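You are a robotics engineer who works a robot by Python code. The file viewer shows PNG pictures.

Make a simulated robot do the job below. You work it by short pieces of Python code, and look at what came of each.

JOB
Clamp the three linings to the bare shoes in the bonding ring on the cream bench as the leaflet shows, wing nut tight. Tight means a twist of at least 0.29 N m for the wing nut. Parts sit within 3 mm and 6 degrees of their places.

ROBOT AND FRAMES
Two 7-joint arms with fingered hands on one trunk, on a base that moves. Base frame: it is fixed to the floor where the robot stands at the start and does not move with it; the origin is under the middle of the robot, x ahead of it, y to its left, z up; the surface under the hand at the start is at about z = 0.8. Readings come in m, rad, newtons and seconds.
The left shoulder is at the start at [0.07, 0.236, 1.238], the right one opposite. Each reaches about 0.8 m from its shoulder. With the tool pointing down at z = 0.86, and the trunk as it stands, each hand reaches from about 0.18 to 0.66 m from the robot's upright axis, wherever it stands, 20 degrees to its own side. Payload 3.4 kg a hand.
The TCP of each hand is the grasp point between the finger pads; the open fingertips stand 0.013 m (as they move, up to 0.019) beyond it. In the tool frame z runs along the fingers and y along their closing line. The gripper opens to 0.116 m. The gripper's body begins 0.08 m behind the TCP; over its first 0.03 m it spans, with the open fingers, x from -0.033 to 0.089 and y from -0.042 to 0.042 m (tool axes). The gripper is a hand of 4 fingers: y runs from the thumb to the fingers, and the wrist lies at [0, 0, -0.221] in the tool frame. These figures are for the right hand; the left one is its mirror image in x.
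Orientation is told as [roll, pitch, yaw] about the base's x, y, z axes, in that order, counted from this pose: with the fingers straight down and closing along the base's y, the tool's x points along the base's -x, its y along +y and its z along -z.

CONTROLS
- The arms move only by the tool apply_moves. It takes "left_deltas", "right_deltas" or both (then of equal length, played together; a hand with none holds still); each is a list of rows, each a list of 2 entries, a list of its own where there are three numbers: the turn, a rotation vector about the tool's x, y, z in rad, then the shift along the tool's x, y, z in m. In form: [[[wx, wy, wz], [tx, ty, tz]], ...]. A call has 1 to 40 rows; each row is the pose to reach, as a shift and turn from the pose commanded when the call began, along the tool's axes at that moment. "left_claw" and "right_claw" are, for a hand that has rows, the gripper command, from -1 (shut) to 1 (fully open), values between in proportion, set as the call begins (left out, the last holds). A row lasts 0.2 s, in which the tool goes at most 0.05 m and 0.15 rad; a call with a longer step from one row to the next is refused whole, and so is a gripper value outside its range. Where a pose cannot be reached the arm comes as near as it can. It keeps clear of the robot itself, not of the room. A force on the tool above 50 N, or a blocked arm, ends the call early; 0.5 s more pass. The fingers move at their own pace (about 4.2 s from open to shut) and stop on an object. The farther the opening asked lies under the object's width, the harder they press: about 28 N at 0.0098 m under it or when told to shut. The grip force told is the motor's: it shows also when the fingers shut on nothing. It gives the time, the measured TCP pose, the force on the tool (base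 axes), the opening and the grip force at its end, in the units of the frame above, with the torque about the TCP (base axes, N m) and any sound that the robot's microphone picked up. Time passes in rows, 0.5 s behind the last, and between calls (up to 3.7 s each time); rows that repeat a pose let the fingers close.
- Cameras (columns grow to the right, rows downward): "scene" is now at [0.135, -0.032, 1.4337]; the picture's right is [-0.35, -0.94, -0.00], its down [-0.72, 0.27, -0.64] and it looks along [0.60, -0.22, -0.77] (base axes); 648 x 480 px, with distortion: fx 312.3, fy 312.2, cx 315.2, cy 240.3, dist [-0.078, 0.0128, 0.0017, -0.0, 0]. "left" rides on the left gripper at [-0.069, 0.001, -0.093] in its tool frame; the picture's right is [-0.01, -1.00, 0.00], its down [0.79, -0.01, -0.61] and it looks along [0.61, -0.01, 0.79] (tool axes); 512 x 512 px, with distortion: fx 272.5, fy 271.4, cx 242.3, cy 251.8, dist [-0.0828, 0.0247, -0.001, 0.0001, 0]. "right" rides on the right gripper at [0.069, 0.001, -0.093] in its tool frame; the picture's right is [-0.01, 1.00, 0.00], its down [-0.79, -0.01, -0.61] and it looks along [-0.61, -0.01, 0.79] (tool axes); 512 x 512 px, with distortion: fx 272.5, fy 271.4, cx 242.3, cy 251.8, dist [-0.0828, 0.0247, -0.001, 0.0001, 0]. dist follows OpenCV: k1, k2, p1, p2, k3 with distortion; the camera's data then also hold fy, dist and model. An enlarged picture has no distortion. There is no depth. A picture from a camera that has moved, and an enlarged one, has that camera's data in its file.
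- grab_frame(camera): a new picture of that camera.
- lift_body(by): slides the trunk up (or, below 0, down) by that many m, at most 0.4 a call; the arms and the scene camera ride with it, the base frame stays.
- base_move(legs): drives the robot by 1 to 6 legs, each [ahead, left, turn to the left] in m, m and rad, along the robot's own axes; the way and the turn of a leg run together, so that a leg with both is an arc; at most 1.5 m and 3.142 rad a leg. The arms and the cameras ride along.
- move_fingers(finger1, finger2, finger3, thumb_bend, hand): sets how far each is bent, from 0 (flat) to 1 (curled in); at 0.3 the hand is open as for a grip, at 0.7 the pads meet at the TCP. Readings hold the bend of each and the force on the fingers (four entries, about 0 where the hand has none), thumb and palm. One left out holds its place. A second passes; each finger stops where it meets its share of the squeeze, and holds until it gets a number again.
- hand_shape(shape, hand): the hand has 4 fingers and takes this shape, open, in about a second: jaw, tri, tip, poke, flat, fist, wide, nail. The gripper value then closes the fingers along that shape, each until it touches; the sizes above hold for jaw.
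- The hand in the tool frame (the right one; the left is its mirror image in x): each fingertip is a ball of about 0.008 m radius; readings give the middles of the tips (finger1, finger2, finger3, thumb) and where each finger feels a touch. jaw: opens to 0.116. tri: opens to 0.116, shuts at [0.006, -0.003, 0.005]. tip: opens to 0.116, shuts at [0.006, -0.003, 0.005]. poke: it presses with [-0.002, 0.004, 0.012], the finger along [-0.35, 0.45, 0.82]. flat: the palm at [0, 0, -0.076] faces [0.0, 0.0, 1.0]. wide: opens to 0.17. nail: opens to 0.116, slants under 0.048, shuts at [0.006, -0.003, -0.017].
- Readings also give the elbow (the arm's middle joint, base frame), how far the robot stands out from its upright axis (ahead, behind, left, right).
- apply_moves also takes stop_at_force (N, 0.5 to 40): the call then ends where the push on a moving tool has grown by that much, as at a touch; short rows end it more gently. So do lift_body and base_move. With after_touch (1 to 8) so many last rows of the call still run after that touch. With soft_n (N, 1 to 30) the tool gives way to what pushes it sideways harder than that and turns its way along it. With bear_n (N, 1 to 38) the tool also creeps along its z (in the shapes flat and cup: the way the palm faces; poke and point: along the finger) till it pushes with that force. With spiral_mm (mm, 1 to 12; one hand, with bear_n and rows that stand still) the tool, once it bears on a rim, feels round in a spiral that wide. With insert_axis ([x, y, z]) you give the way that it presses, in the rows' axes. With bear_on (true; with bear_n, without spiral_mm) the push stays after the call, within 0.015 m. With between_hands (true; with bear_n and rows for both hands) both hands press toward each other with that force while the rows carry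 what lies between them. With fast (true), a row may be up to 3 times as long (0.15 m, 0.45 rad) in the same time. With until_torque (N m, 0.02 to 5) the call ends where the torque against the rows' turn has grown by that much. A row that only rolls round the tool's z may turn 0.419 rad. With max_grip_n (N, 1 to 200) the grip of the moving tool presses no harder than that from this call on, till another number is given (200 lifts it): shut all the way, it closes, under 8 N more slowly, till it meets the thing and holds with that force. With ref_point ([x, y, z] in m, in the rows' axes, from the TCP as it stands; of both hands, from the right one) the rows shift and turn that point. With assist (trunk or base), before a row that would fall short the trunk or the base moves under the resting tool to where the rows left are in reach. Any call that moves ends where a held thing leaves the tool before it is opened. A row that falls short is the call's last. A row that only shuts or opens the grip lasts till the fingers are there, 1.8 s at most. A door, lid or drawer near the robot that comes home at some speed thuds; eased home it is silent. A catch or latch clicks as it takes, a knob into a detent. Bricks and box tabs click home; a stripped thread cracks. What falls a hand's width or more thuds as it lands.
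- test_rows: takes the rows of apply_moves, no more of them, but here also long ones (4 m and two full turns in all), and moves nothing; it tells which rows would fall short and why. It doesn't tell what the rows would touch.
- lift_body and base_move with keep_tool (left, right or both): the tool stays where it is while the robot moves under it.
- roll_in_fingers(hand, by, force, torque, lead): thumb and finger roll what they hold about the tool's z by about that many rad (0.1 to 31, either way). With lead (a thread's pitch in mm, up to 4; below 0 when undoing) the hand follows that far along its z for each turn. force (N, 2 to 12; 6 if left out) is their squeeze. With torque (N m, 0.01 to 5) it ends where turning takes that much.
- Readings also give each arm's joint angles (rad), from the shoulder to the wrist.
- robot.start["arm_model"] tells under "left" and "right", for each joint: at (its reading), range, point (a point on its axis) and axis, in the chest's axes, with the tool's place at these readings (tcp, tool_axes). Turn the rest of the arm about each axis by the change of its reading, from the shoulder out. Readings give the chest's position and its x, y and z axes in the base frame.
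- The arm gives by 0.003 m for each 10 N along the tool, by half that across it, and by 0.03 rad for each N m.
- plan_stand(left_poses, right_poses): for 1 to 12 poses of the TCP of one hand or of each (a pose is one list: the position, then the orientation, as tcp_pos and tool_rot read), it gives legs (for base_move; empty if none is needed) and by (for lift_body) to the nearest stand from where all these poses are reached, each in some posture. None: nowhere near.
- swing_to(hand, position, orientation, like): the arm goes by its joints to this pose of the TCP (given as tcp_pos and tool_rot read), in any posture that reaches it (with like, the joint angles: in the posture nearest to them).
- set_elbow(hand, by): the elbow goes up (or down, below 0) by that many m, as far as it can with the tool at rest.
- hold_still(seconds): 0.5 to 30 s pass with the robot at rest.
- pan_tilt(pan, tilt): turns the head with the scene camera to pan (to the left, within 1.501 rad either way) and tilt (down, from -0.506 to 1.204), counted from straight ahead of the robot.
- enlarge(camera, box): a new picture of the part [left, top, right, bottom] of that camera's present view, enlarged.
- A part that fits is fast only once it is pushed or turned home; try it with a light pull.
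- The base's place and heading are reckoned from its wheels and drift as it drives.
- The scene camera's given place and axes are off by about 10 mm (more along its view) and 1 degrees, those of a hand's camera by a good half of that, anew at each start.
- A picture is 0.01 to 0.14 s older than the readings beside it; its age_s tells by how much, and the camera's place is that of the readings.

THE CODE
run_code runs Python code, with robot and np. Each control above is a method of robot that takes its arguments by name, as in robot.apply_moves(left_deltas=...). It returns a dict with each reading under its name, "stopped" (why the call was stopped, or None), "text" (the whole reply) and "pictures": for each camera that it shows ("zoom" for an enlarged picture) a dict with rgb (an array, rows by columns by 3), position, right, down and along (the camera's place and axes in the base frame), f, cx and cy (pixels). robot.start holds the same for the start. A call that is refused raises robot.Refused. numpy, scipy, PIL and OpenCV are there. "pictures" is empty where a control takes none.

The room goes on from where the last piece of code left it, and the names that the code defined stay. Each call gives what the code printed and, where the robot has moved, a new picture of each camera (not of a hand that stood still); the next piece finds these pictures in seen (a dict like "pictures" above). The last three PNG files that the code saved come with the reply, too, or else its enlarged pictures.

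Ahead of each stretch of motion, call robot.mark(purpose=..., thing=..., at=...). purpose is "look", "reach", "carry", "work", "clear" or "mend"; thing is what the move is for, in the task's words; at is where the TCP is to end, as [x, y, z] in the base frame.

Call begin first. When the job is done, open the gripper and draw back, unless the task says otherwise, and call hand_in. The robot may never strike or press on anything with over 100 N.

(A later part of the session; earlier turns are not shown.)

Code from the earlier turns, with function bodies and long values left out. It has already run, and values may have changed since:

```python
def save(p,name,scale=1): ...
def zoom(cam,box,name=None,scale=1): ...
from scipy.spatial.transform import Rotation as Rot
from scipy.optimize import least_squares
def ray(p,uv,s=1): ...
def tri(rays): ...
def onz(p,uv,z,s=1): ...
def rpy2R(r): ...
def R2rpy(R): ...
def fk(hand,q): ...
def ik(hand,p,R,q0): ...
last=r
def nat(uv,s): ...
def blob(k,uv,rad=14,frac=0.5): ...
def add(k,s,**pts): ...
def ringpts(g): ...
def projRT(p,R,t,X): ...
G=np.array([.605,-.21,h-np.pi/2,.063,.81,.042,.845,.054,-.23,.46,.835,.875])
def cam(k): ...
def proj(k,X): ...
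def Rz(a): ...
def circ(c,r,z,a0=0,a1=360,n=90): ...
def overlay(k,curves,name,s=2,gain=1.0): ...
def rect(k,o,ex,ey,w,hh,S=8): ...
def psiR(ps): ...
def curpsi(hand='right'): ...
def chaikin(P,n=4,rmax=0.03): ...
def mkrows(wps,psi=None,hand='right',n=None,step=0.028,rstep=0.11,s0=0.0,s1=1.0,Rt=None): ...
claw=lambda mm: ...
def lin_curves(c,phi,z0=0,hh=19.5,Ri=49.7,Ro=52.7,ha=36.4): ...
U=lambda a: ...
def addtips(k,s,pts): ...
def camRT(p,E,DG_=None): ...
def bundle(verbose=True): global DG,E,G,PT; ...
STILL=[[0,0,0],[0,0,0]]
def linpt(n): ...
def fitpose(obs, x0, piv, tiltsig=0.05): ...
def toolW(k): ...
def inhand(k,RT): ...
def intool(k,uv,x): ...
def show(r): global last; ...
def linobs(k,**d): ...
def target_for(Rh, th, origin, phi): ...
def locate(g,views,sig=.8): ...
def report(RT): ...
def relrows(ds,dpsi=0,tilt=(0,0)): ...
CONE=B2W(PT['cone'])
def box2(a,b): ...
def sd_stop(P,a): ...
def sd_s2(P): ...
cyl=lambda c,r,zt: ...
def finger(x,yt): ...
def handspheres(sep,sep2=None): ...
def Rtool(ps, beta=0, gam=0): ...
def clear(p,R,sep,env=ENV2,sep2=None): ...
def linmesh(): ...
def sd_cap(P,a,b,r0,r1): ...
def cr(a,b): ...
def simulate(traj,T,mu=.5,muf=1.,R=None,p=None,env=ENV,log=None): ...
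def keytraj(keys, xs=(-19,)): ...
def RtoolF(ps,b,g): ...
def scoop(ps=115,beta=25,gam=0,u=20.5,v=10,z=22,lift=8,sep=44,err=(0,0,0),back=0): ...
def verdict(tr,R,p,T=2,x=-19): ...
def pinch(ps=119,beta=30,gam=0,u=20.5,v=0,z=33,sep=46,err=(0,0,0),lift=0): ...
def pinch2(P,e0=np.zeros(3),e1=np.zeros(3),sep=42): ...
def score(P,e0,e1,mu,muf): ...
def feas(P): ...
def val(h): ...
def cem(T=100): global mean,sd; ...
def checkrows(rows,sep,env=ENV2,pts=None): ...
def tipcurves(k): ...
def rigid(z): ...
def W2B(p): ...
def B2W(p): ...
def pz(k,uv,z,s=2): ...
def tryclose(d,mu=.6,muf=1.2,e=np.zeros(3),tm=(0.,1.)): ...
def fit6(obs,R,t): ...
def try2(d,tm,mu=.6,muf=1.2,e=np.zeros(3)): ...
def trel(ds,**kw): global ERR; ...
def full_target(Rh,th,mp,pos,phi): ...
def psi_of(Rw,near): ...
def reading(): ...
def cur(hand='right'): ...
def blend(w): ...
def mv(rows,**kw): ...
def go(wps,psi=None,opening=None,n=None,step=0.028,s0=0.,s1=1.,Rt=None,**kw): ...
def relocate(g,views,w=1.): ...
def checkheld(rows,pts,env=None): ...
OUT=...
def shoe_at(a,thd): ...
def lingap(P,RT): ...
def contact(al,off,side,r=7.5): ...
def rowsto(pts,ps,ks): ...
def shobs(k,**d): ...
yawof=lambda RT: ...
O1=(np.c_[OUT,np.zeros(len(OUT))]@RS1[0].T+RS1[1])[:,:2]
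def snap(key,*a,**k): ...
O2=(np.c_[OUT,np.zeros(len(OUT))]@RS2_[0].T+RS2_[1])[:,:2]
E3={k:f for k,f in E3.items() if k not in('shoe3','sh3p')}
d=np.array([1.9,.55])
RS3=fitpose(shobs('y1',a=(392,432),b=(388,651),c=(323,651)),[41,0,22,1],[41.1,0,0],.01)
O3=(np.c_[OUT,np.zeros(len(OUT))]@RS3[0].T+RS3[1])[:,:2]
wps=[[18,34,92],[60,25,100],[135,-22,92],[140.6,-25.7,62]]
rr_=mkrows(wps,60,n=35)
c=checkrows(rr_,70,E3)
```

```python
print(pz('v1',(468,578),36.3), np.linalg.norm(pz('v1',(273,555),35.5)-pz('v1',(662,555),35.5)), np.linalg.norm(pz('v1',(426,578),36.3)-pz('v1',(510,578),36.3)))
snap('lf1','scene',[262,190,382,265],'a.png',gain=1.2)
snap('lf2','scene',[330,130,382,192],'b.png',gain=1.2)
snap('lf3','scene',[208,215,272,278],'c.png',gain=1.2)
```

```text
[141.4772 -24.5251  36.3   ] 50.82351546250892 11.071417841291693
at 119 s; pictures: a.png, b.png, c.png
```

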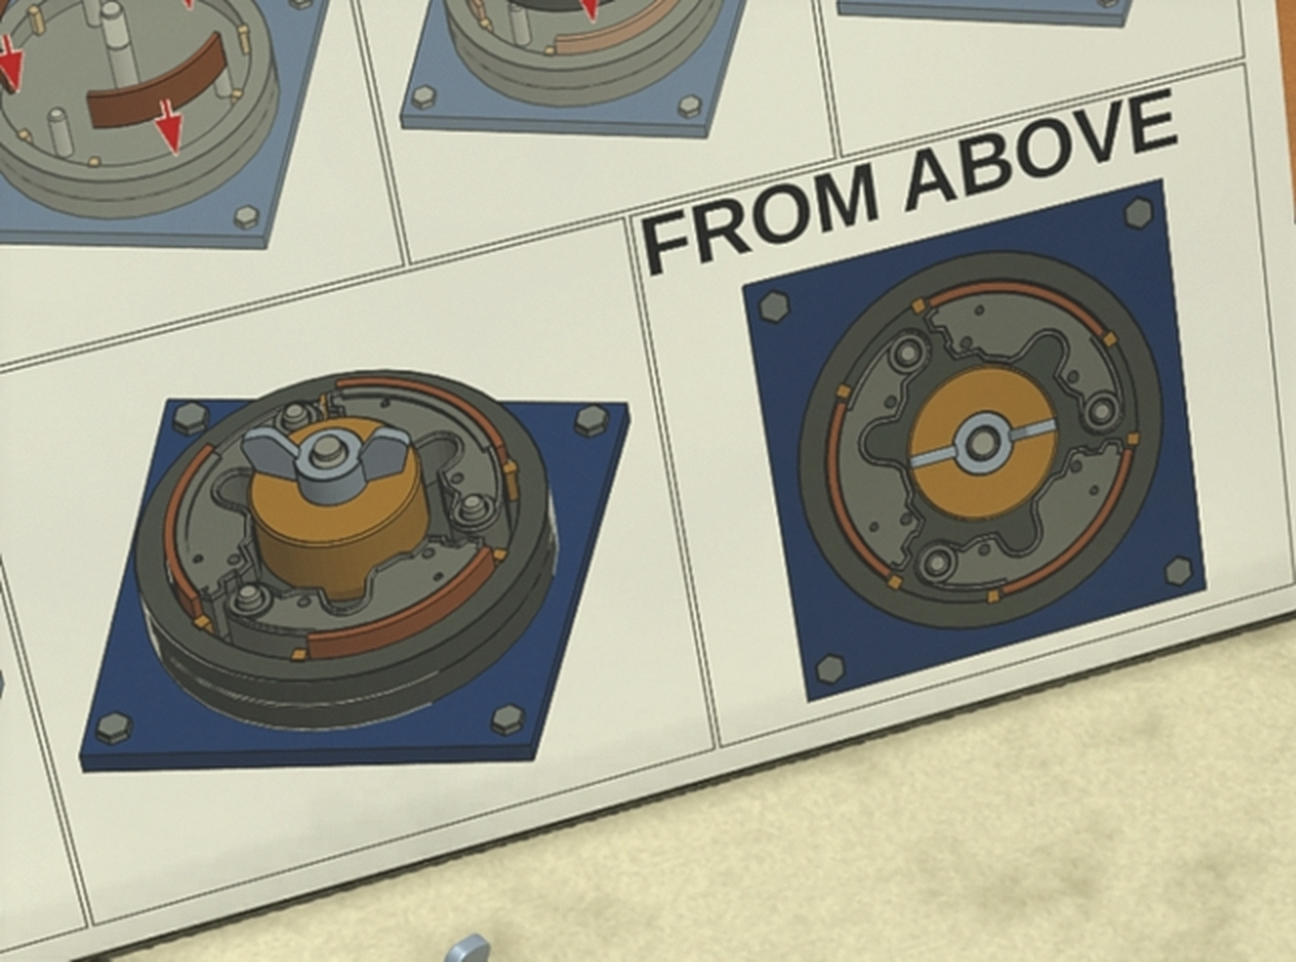

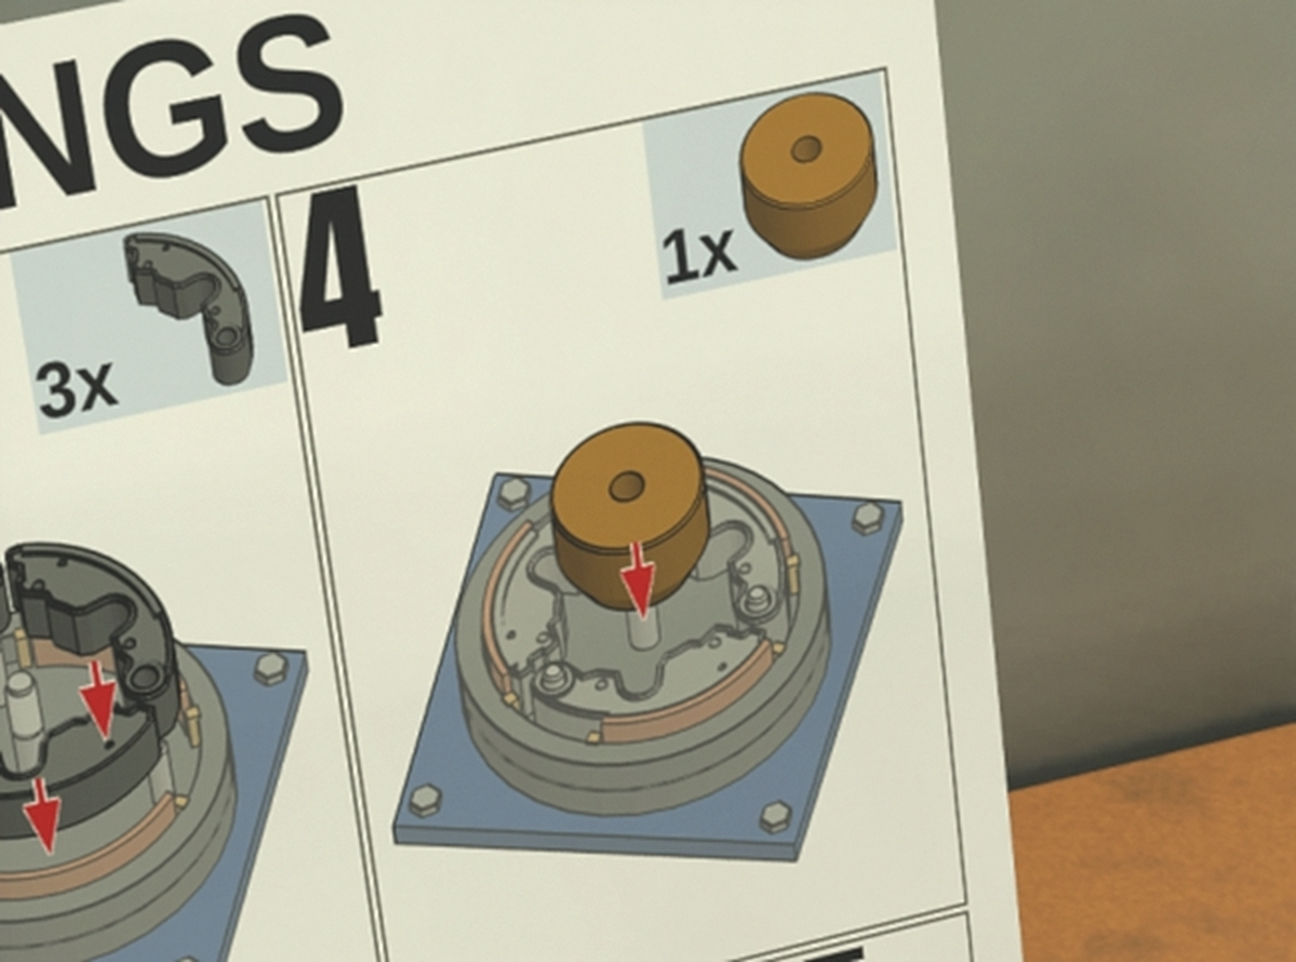

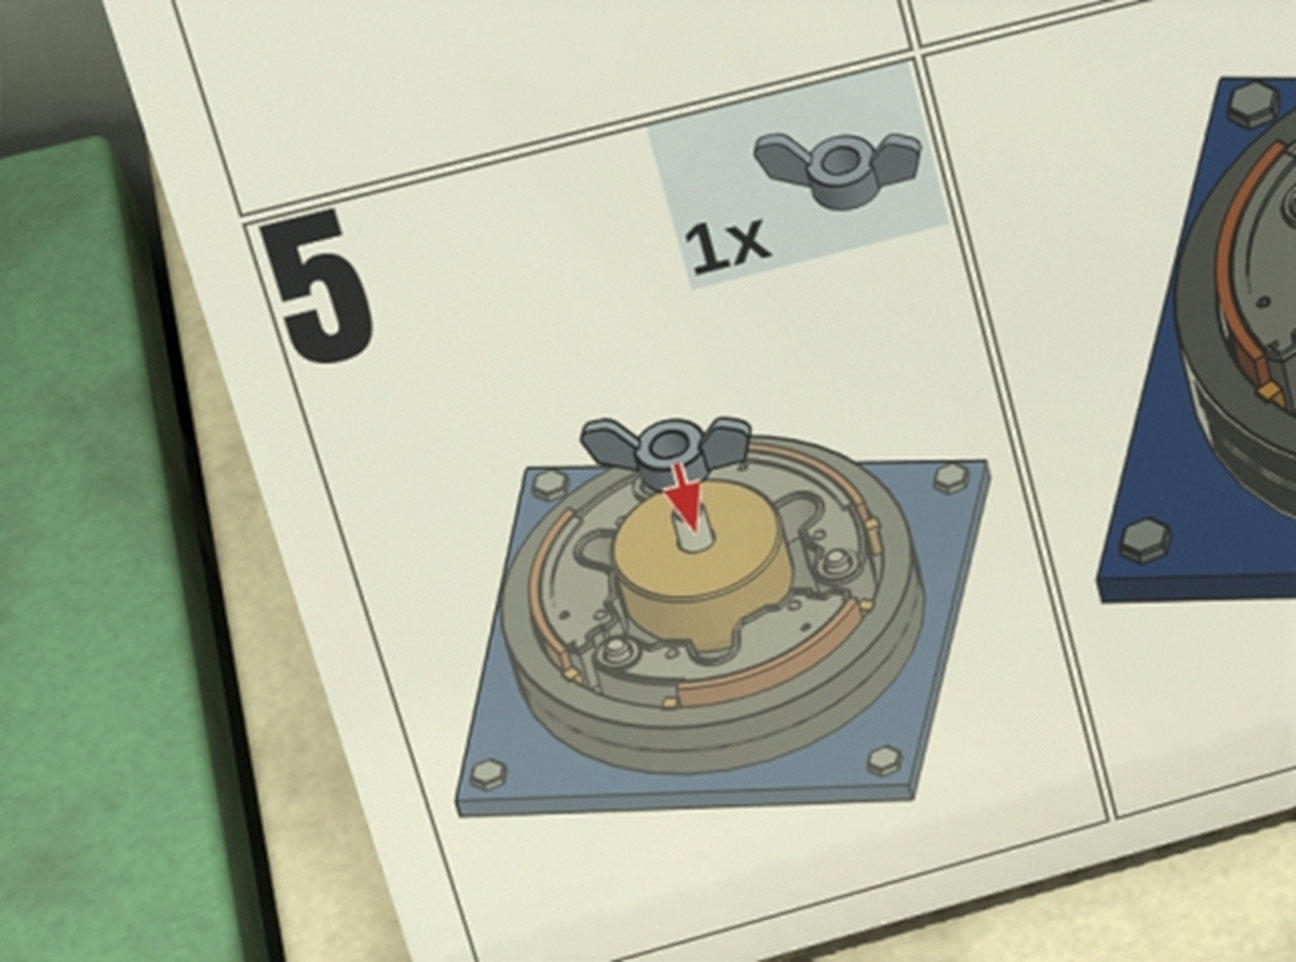

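```python
tg=np.array([141.5,-24.7,33.2])
robot.mark(purpose='reach',thing='brass cone',at=W2B(tg).tolist())
go([[tg[0],tg[1],50],tg],60,n=3)
mv(STILL*2 if isinstance(STILL[0][0],list) else [STILL]*2,right_claw=-1,max_grip_n=20)
snap('w1','right',[120,110,380,370],'a.png',gain=1.4)
snap('w2','left',[185,370,250,435],'b.png',gain=1.3)
```

```text
stopped: None | t 120.2 | tcpW [141.2 -24.2  35.9] rot [0.004, 0.001] psi 60.0
contact_force: [0.0, -0.1, 0.2] | wrist_torque: [0.0, -0.03, 0.01] | opening: 0.0566 | grasp_force: 0.0 | bend: [0.5, 0.5, 0.5, 0.5] | finger forces: [0.0, 0.0, 0.0, 0.0, 0.1, 0.0] | fingertips: [[0.0188, 0.0366, 0.0042], [-0.0192, 0.0368, 0.0047], [-0.0189, -0.0363, 0.0051], [0.0189, -0.0359, 0.0036]] | joint angles: [0.436, 1.29, -0.916, 1.991, -2.007, 1.276, 1.213]
EST [141.5 -24.7  33.2] reading-cmd [-0.3  0.5  2.7]
stopped: None | t 122.1 | tcpW [140.9 -24.4  34.9] rot [0.004, 0.001] psi 60.0
contact_force: [-0.4, 1.0, -0.3] | mean force: [-0.22, 0.45, 0.07] | wrist_torque: [0.01, 0.0, -0.02] | opening: 0.0339 | grasp_force: 19.2 | bend: [0.59, 0.59, 0.59, 0.58] | finger forces: [18.1, 18.2, 16.9, 0.0, 17.2, 0.0] | fingertips: [[0.019, 0.0246, 0.0041], [-0.0196, 0.0235, 0.0044], [-0.0191, -0.0247, 0.0042], [0.0197, -0.0226, 0.0038]] | touch: [[0.0162, 0.0208, 0.0041], [-0.0149, 0.0205, 0.0048], [-0.0158, -0.0204, 0.0041], [0.016, -0.0188, 0.0037]] | joint angles: [0.433, 1.29, -0.916, 1.99, -2.009, 1.271, 1.213]
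EST [141.5 -24.7  33.2] reading-cmd [-0.6  0.3  1.7]
at 122 s; pictures: scene, right, a.png, b.png
```

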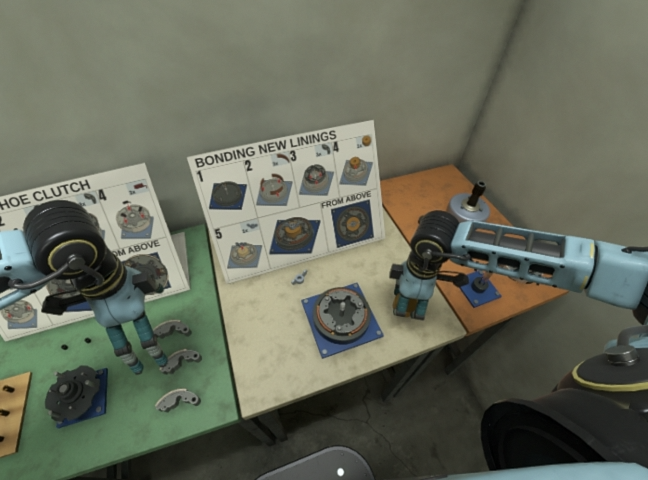

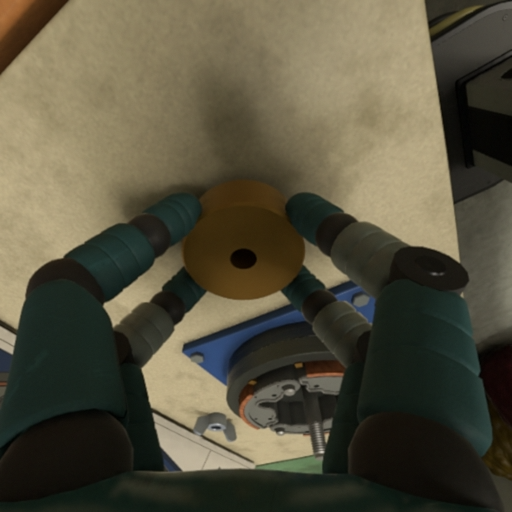

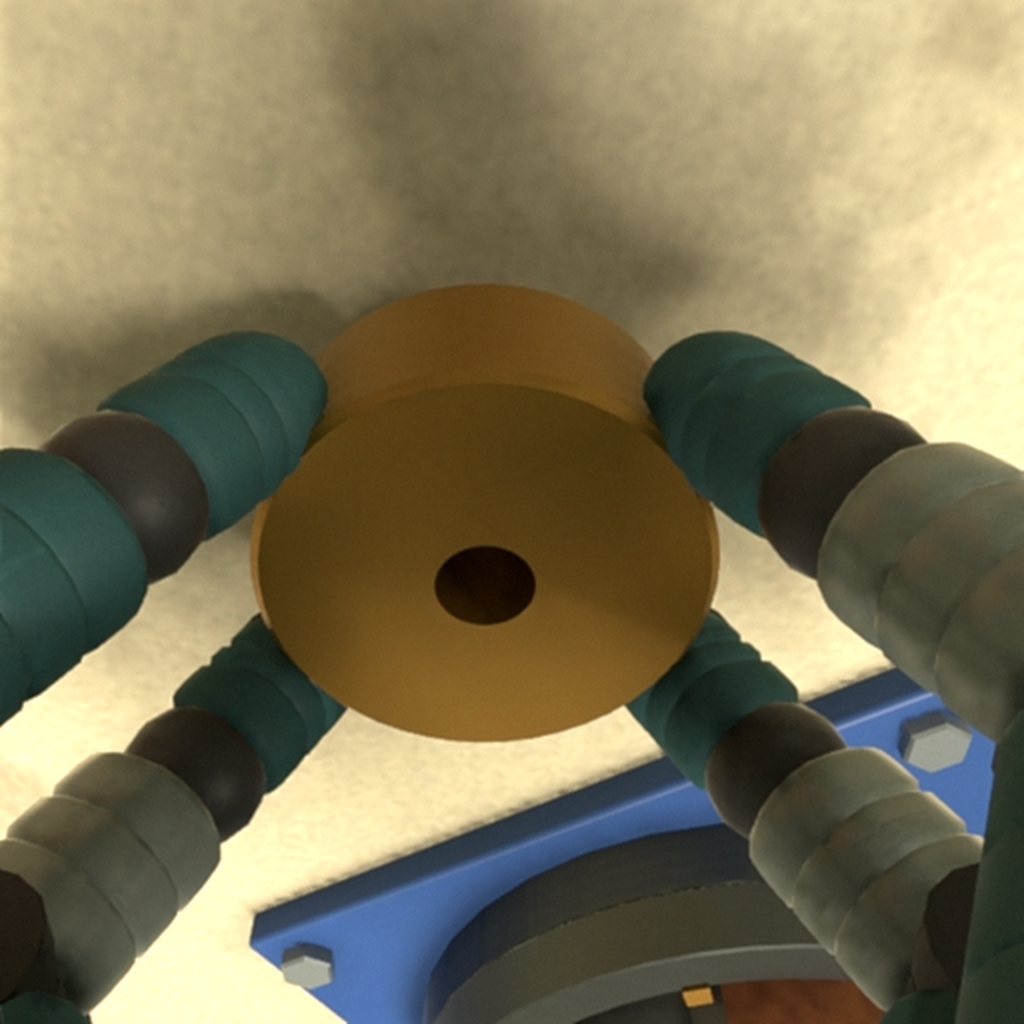

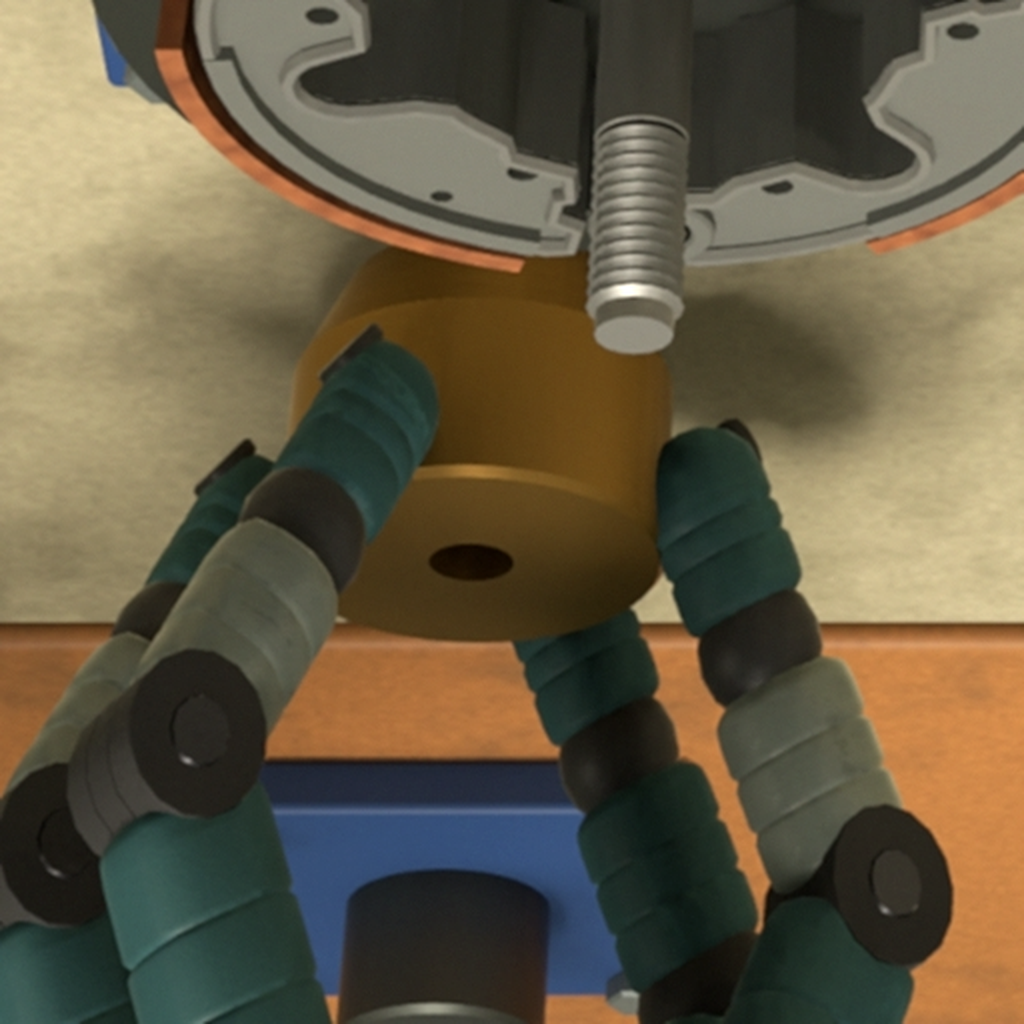

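```python
def fitrims(obs,x0,tiltsig=.01):
    # obs: (view, radius, dz below top, [pixels at scale 2]); radius 0 = centre point
    a=np.linspace(0,2*np.pi,1441)
    def f(x):
        R=Rot.from_rotvec([x[3],x[4],0]).as_matrix();o=[]
        for k,r,dz,uvs in obs:
            if r==0: o+=list(proj(k,W2B(R@[0,0,-dz]+x[:3]))[0]-nat(uvs[0],2));continue
            q=proj(k,W2B(np.c_[r*np.cos(a),r*np.sin(a),np.full(len(a),-dz)]@R.T+x[:3]))
            for uv in uvs:
                u=np.array(nat(uv,2));i=min(np.argmin(((q-u)**2).sum(1)),len(q)-2);t=q[i+1]-q[i];t/=np.linalg.norm(t);o.append(t[0]*(u-q[i])[1]-t[1]*(u-q[i])[0])
        return np.r_[np.array(o)/.6,x[3:]/tiltsig]
    s=least_squares(f,np.r_[x0,0,0],x_scale=[1,1,1,.02,.02],diff_step=None)
    print('top centre',s.x[:3].round(2),'tilt',np.degrees(s.x[3:]).round(2),'res',(s.fun[:-2]*.6).round(1))
    return Rot.from_rotvec([s.x[3],s.x[4],0]).as_matrix(),s.x[:3]
RT=fitrims([('w1',25.3,.8,[(250,550),(719,550)]),('w1',24.5,0,[(485,742),(485,383)]),('w1',5.5,0,[(434,585),(536,585),(485,545),(485,625)])],CONE)
Rh,th=inhand('w1',RT);print(th)
Rw=Rz(-G[2])@psiR(60);p=np.array([0,0,112.5])-Rw@th;print(p)
c0=B2W(cur()[0]);wps=[c0+[0,0,60],[100,-18,128],p+[8,-1,18],p]
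CM=(np.r_[circ([0,0],19,-34.1),circ([0,0],12,-34.1),circ([0,0],6,-34.1),circ([0,0],25.3,-20)])@Rh.T+th
c=checkheld(mkrows(wps,60,n=35),CM,{k:f for k,f in E3.items() if k!='cone'});print(c)
if c['stud']>5:
    robot.mark(purpose='carry',thing='brass cone onto the stud',at=W2B(p-[0,0,54]).tolist())
    go(wps,60,n=13)
    snap('x1','right',[100,60,400,360],'a.png',gain=1.4)
    snap('x4','left',[165,325,295,455],'b.png',gain=1.4)
    snap('x3','scene',[308,276,384,346],'c.png',gain=1.3)
```

```text
top centre [142.29 -25.63  36.3 ] tilt [ 0.01 -0.15] res [ 0.2 -0.1 -0.1 -0.2 -0.   0.2  0.2  0.1]
[ 1.1467  0.4114 -3.0995]
[ -0.7873   0.9296 109.4005]
{'table': 2.5, 'stud': 6.1}
stopped: None | t 125.2 | tcpW [ -0.5   0.5 109.7] rot [0.002, 0.001] psi 60.0
contact_force: [-0.9, -0.4, -4.6] | wrist_torque: [-0.03, -0.03, -0.02] | opening: 0.0339 | grasp_force: 20.1 | bend: [0.59, 0.59, 0.59, 0.58] | finger forces: [17.8, 18.2, 17.1, 0.1, 17.9, 0.0] | fingertips: [[0.019, 0.0246, 0.0041], [-0.0196, 0.0235, 0.0044], [-0.0191, -0.0247, 0.0042], [0.0197, -0.0226, 0.0038]] | touch: [[0.0163, 0.0213, 0.0045], [-0.0146, 0.0209, 0.0041], [-0.0162, -0.0195, 0.0043], [0.0155, -0.0197, 0.0039]] | joint angles: [0.695, 0.876, -0.946, 2.07, -2.079, 1.717, 1.529]
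EST [ -0.7   0.8 109.5] reading-cmd [ 0.2 -0.5  0.3]
at 125 s; pictures: scene, right, a.png, b.png, c.png
```

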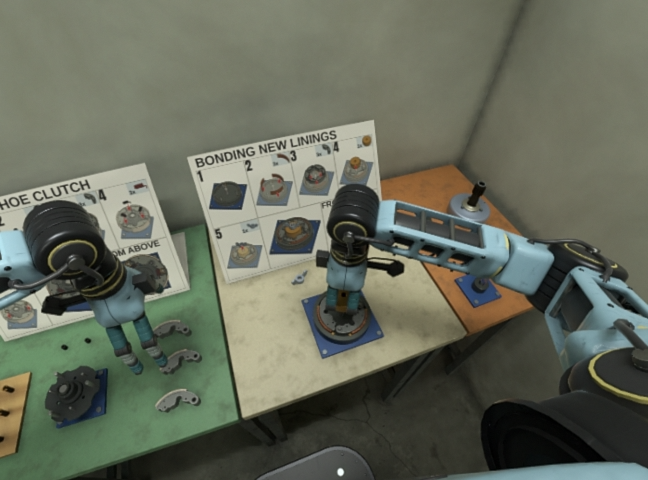

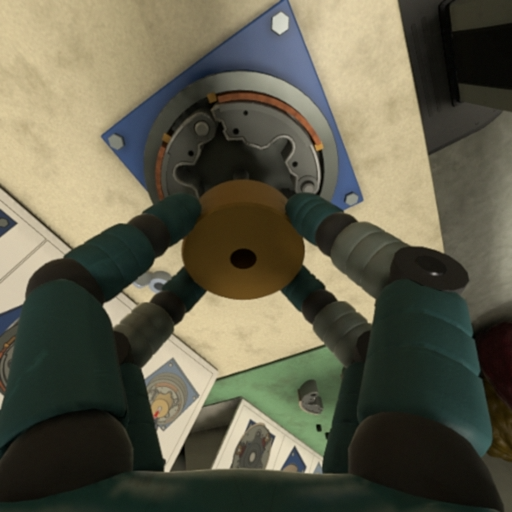

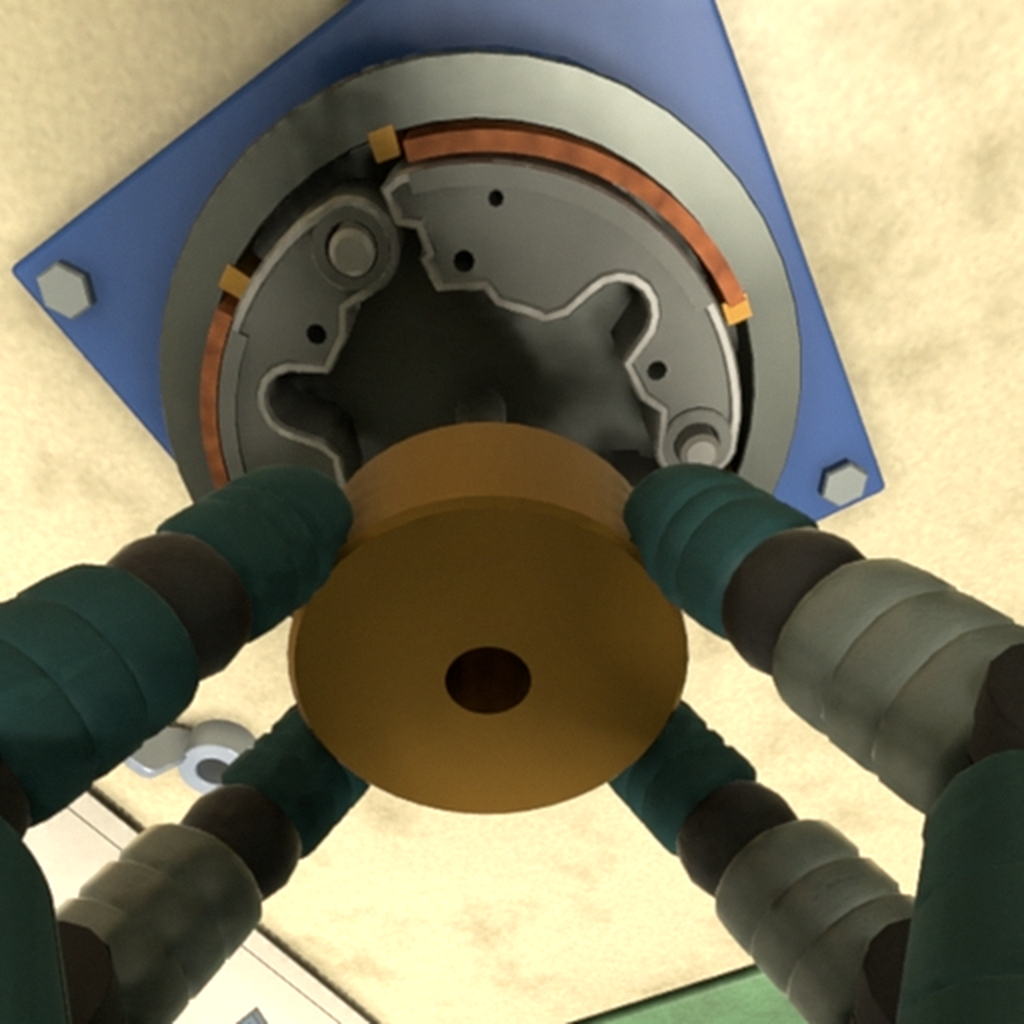

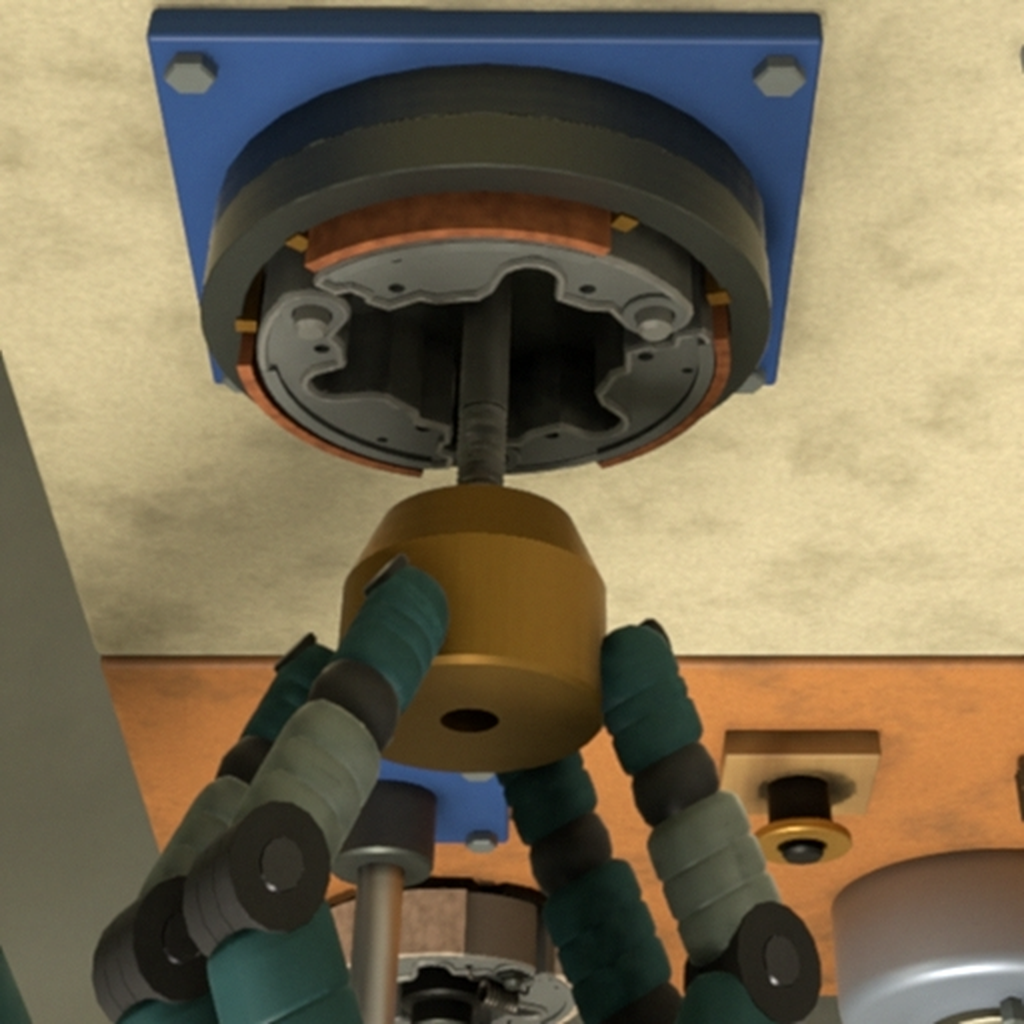

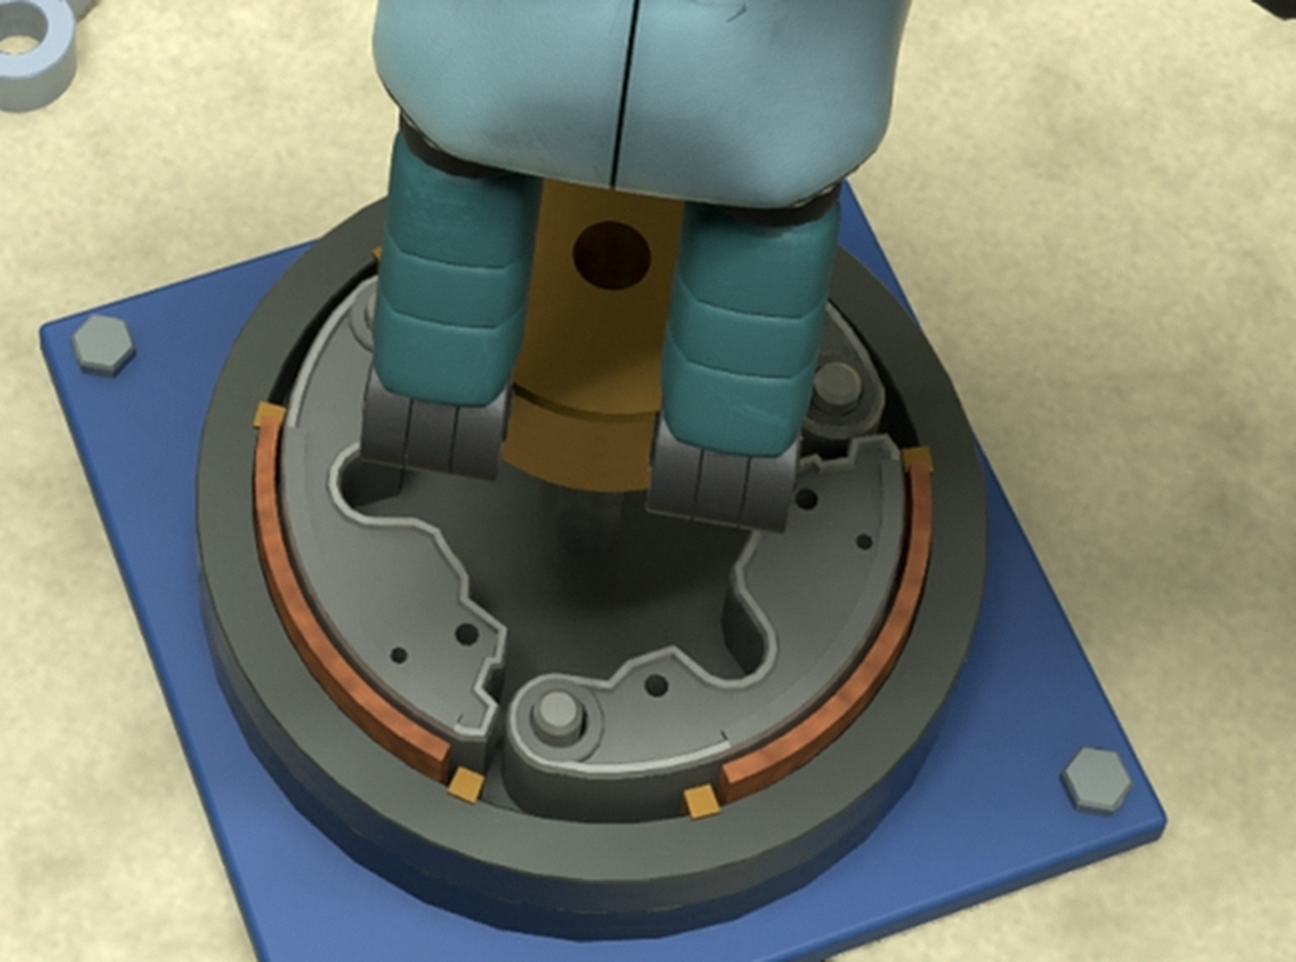

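```python
add('x1',2,bBR=(64,290),bFL=(845,483),s1=(385,144),s2=(235,282),s6=(737,311),pB=(350,252),pC=(699,450))
relocate('x',['x1'])
add('x4',2,bFL=(190,77),bBL=(779,80),pC=(310,329),pA=(654,330),s5=(298,243),s6=(246,326),s4=(624,223),s3=(718,299))
locate('xl',['x4'],.5)
add('x3',2,bBL=(104,341),bFR=(1097,778),pC=(558,711),pB=(838,381),s5=(466,785),s6=(702,802))
locate('xs',['x3'],.5)
RT=fitrims([('x1',25.3,.8,[(288,655),(688,655)]),('x1',24.5,0,[(488,813),(488,503)]),('x1',5.5,0,[(445,680),(532,680),(488,646),(488,714)]),
 ('x4',0,0,[(469,720)]),('x3',0,0,[(612,256)]),('x4',25.3,20,[(344,590),(606,592)])],[0,0,112])
print('bottom',RT[0]@[0,0,-34.1]+RT[1],[pz(k,uv,RT[1][2]).round(2) for k,uv in (('x4',(469,720)),('x3',(612,256)),('x1',(488.5,681)))])
```

```text
x [-0.2  4.2 -0.8 -0.   1.4  0.3] res [ 0.4 -0.7 -0.3 -0.4 -0.1  0.3 -0.1 -0.5 -0.2 -1.4 -0.3  0.9  0.7  1.6]
EST [ -2.    0.3 109.8]
xl [-0.7 -0.1 -0.4  0.1  0.7  0.3] res [-0.1 -0.2 -0.  -0.1 -0.2  0.7  0.1  0.7  0.4 -0.3  0.1 -0.3 -0.1 -0.4 -0.2 -0.3]
xs [-0.8  1.2  0.1  0.5  0.2  0. ] res [ 0.1  0.2  0.1 -0.  -0.1  0.2  0.1 -0.1 -0.2 -0.2 -0.  -0. ]
top centre [ -1.94  -0.17 111.4 ] tilt [0.54 0.76] res [ 1.2  1.5 -0.4  1.4  0.1  0.7 -0.8  0.8 -0.4 -0.3 -0.2 -0.1  0.6  2.3]
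bottom [-2.3923  0.1474 77.2998] [array([ -1.62,  -0.02, 111.4 ]), array([ -1.91,  -0.24, 111.4 ]), array([ -2.21,  -0.1 , 111.4 ])]
at 125 s; pictures: none, as the robot has not moved
```

```python
d=np.array([1.9,.05])
mv(relrows([np.r_[d*.85,-1],np.r_[d,-3.5],np.r_[d,-6.5],np.r_[d,-10]]+[np.r_[d,-z_] for z_ in np.linspace(14.8,52.8,9)]),stop_at_force=8)
print('F in W',(Rz(-G[2])@np.array(last['right_contact_force'])).round(1))
snap('x1','right',[80,80,410,410],'a.png',gain=1.4)
snap('x4','left',[170,318,280,428],'b.png',gain=1.4)
snap('x3','scene',[308,282,378,346],'c.png',gain=1.3)
```

```text
stopped: None | t 128.2 | tcpW [ 0.8  1.2 56.6] rot [0.004, 0.001] psi 60.0
contact_force: [0.8, -1.3, -5.4] | wrist_torque: [0.01, -0.04, 0.01] | opening: 0.0339 | grasp_force: 20.1 | bend: [0.59, 0.59, 0.59, 0.58] | finger forces: [18.1, 18.4, 17.4, 0.0, 18.0, 0.0] | fingertips: [[0.019, 0.0246, 0.0041], [-0.0196, 0.0235, 0.0044], [-0.0191, -0.0247, 0.0042], [0.0197, -0.0226, 0.0038]] | touch: [[0.0157, 0.0218, 0.0037], [-0.0158, 0.0205, 0.0033], [-0.0154, -0.0206, 0.0036], [0.0161, -0.02, 0.0042]] | joint angles: [0.625, 0.859, -1.005, 1.981, -2.173, 1.595, 1.485]
EST [ 0.2  0.6 56.9] reading-cmd [ 0.9  0.9 -0.4]
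F in W [ 0.9  1.2 -5.4]
at 128 s; pictures: scene, right, a.png, b.png, c.png
```

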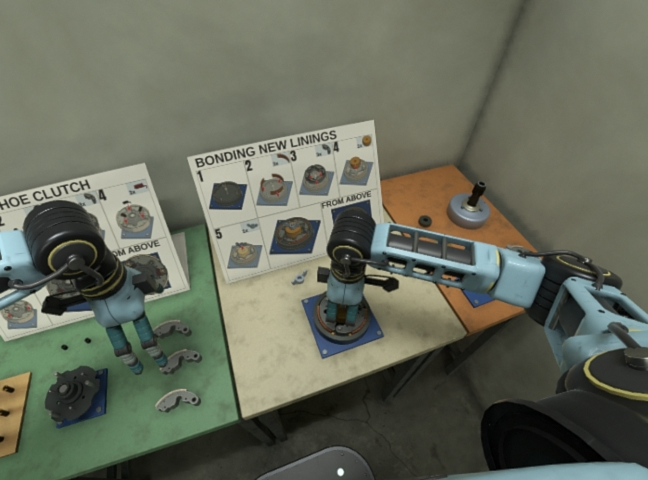

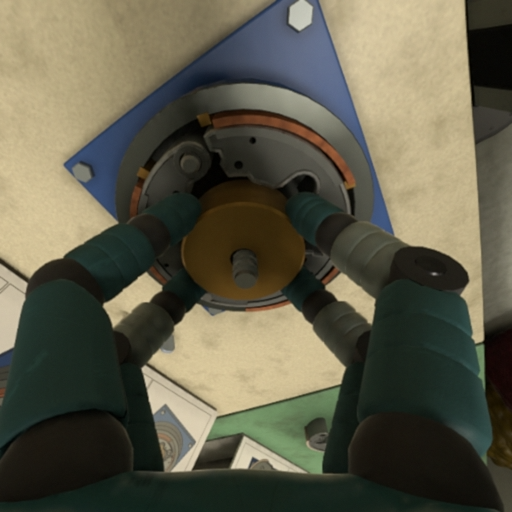

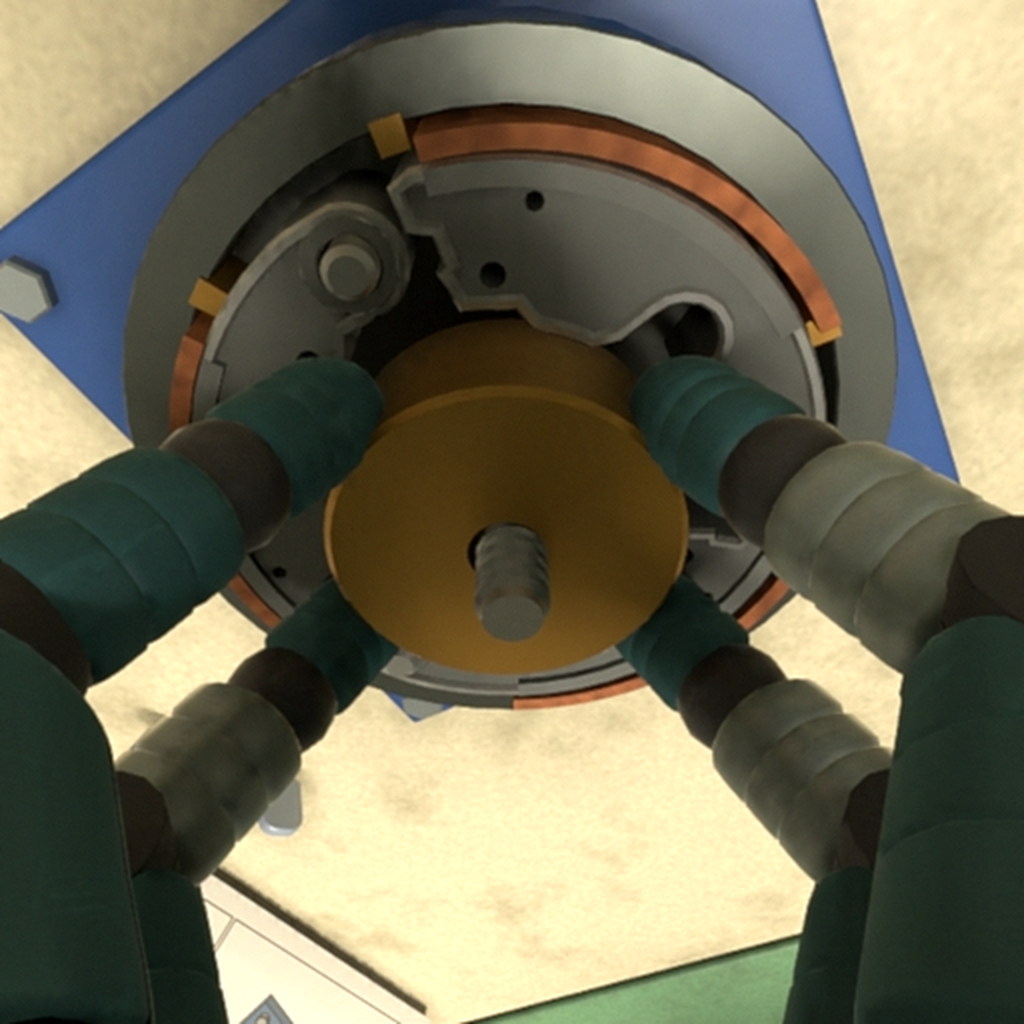

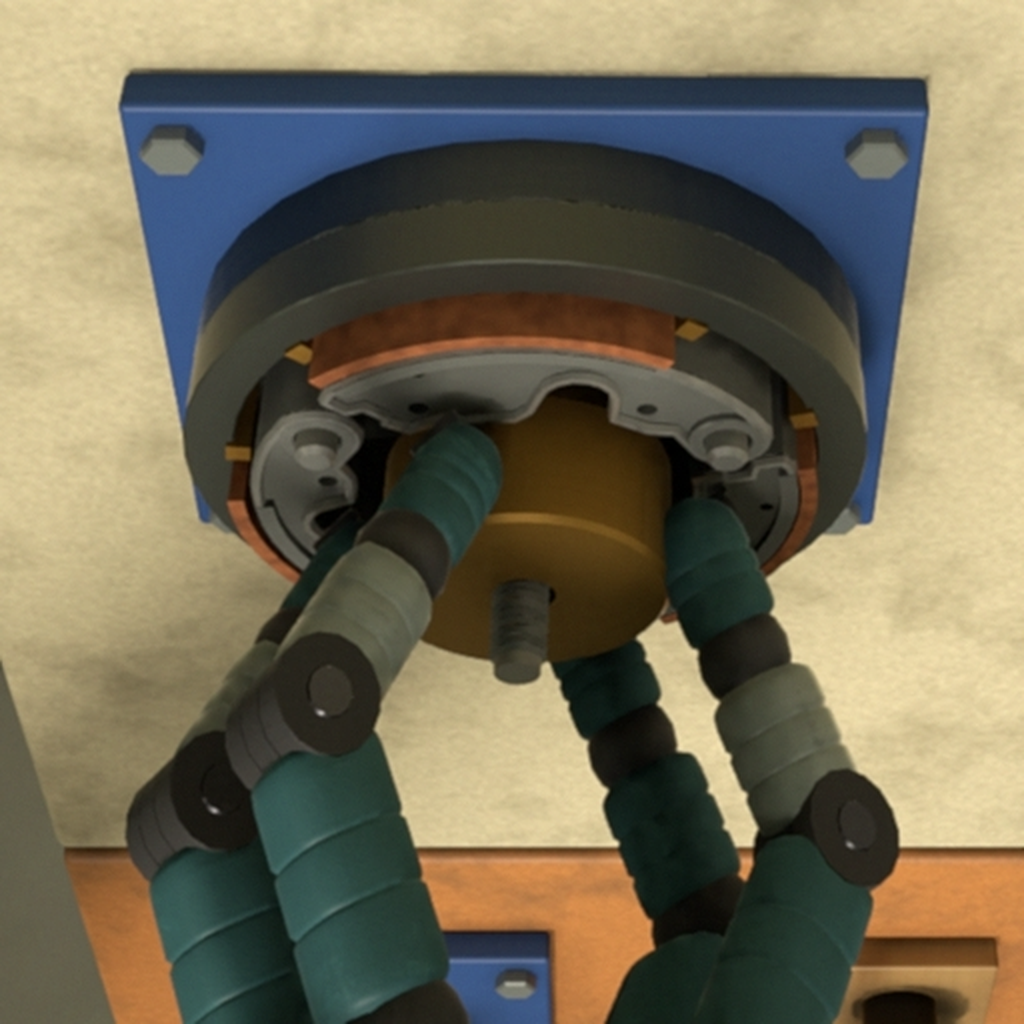

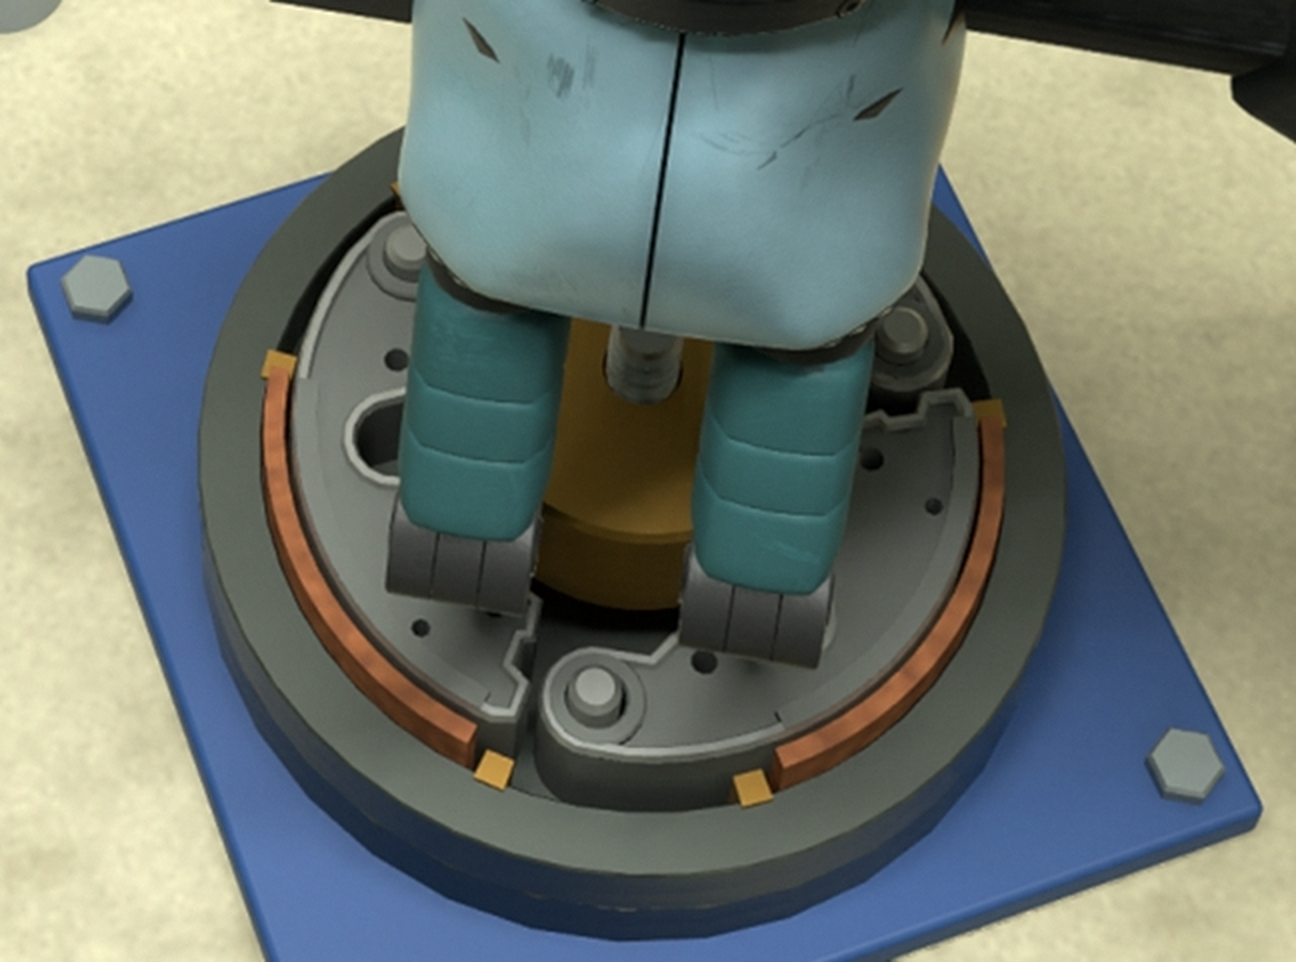

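```python
robot.mark(purpose='clear',thing='brass cone',at=W2B([0,0,80]).tolist())
mv(relrows([[0,0,-.5],[0,0,-.5],[0,0,1],[0,0,10],[-1,2,24]]),right_claw=claw(44))
NUT=np.array([-56.9,124.7])
E3={k:f for k,f in E3.items() if k!='cone'};E3['conein']=cyl([0,0],25.3,57)
wps=[[-4,10,104],[-40,90,100],[NUT[0],NUT[1]-2,72],[NUT[0],NUT[1],46]]
rr_=mkrows(wps,116.3,n=35,s0=.15);c=checkrows(rr_,60,E3);c2=checkrows(rr_,40,E3);print(c,c2)
print('leaf at grasp',clear(np.r_[NUT,20.7],Rz(-G[2])@psiR(116.3),40,E3), [ (E3['leaf']((handspheres(40)[:,:3]@(Rz(-G[2])@psiR(116.3)).T+np.r_[NUT,20.7]))-handspheres(40)[:,3]).min()])
if min(list(c.values())+list(c2.values())+[9])>3:
    robot.mark(purpose='reach',thing='wing nut',at=W2B(np.r_[NUT,20.7]).tolist())
    go(wps,116.3,opening=24,s0=.1)
    snap('v1','right',[150,110,340,300],'a.png',gain=1.3)
    snap('v2','left',[170,318,280,428],'b.png',gain=1.3)
    snap('v3','scene',[308,282,378,346],'c.png',gain=1.2)
```

```text
stopped: None | t 130.3 | tcpW [ 0.6  2.4 79.8] rot [0.002, 0.001] psi 60.0
contact_force: [-0.1, 0.0, 0.5] | wrist_torque: [-0.05, 0.04, -0.01] | opening: 0.0428 | grasp_force: 0.0 | bend: [0.55, 0.55, 0.55, 0.56] | finger forces: [0.1, 0.0, 0.0, 0.0, 0.0, 0.0] | fingertips: [[0.0195, 0.0297, 0.0052], [-0.0186, 0.0298, 0.0047], [-0.0189, -0.0297, 0.0054], [0.0187, -0.0303, 0.0053]] | joint angles: [0.656, 0.867, -0.977, 2.016, -2.133, 1.648, 1.496]
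EST [-0.8  2.6 80.9] reading-cmd [ 1.5 -0.2 -1.1]
{} {}
leaf at grasp {'table': 5.5, 'nut': -6.5} [np.float64(11.194853166851573)]
stopped: None | t 132.6 | tcpW [-55.7 124.9  46. ] rot [-0.001, 0.006] psi 116.3
contact_force: [0.0, -0.3, -0.1] | wrist_torque: [-0.03, -0.02, 0.0] | opening: 0.0233 | grasp_force: 0.1 | bend: [0.62, 0.62, 0.62, 0.62] | finger forces: [0.0, 0.0, 0.0, 0.1, 0.1, 0.0] | fingertips: [[0.0187, 0.0205, 0.0058], [-0.0188, 0.02, 0.0042], [-0.0192, -0.0201, 0.0044], [0.0189, -0.0199, 0.0053]] | joint angles: [0.958, 0.466, -1.187, 1.337, -2.121, 1.515, 0.34]
EST [-56.6 124.8  46. ] reading-cmd [1.2 0.2 0. ]
at 133 s; pictures: scene, right, a.png, b.png, c.png
```

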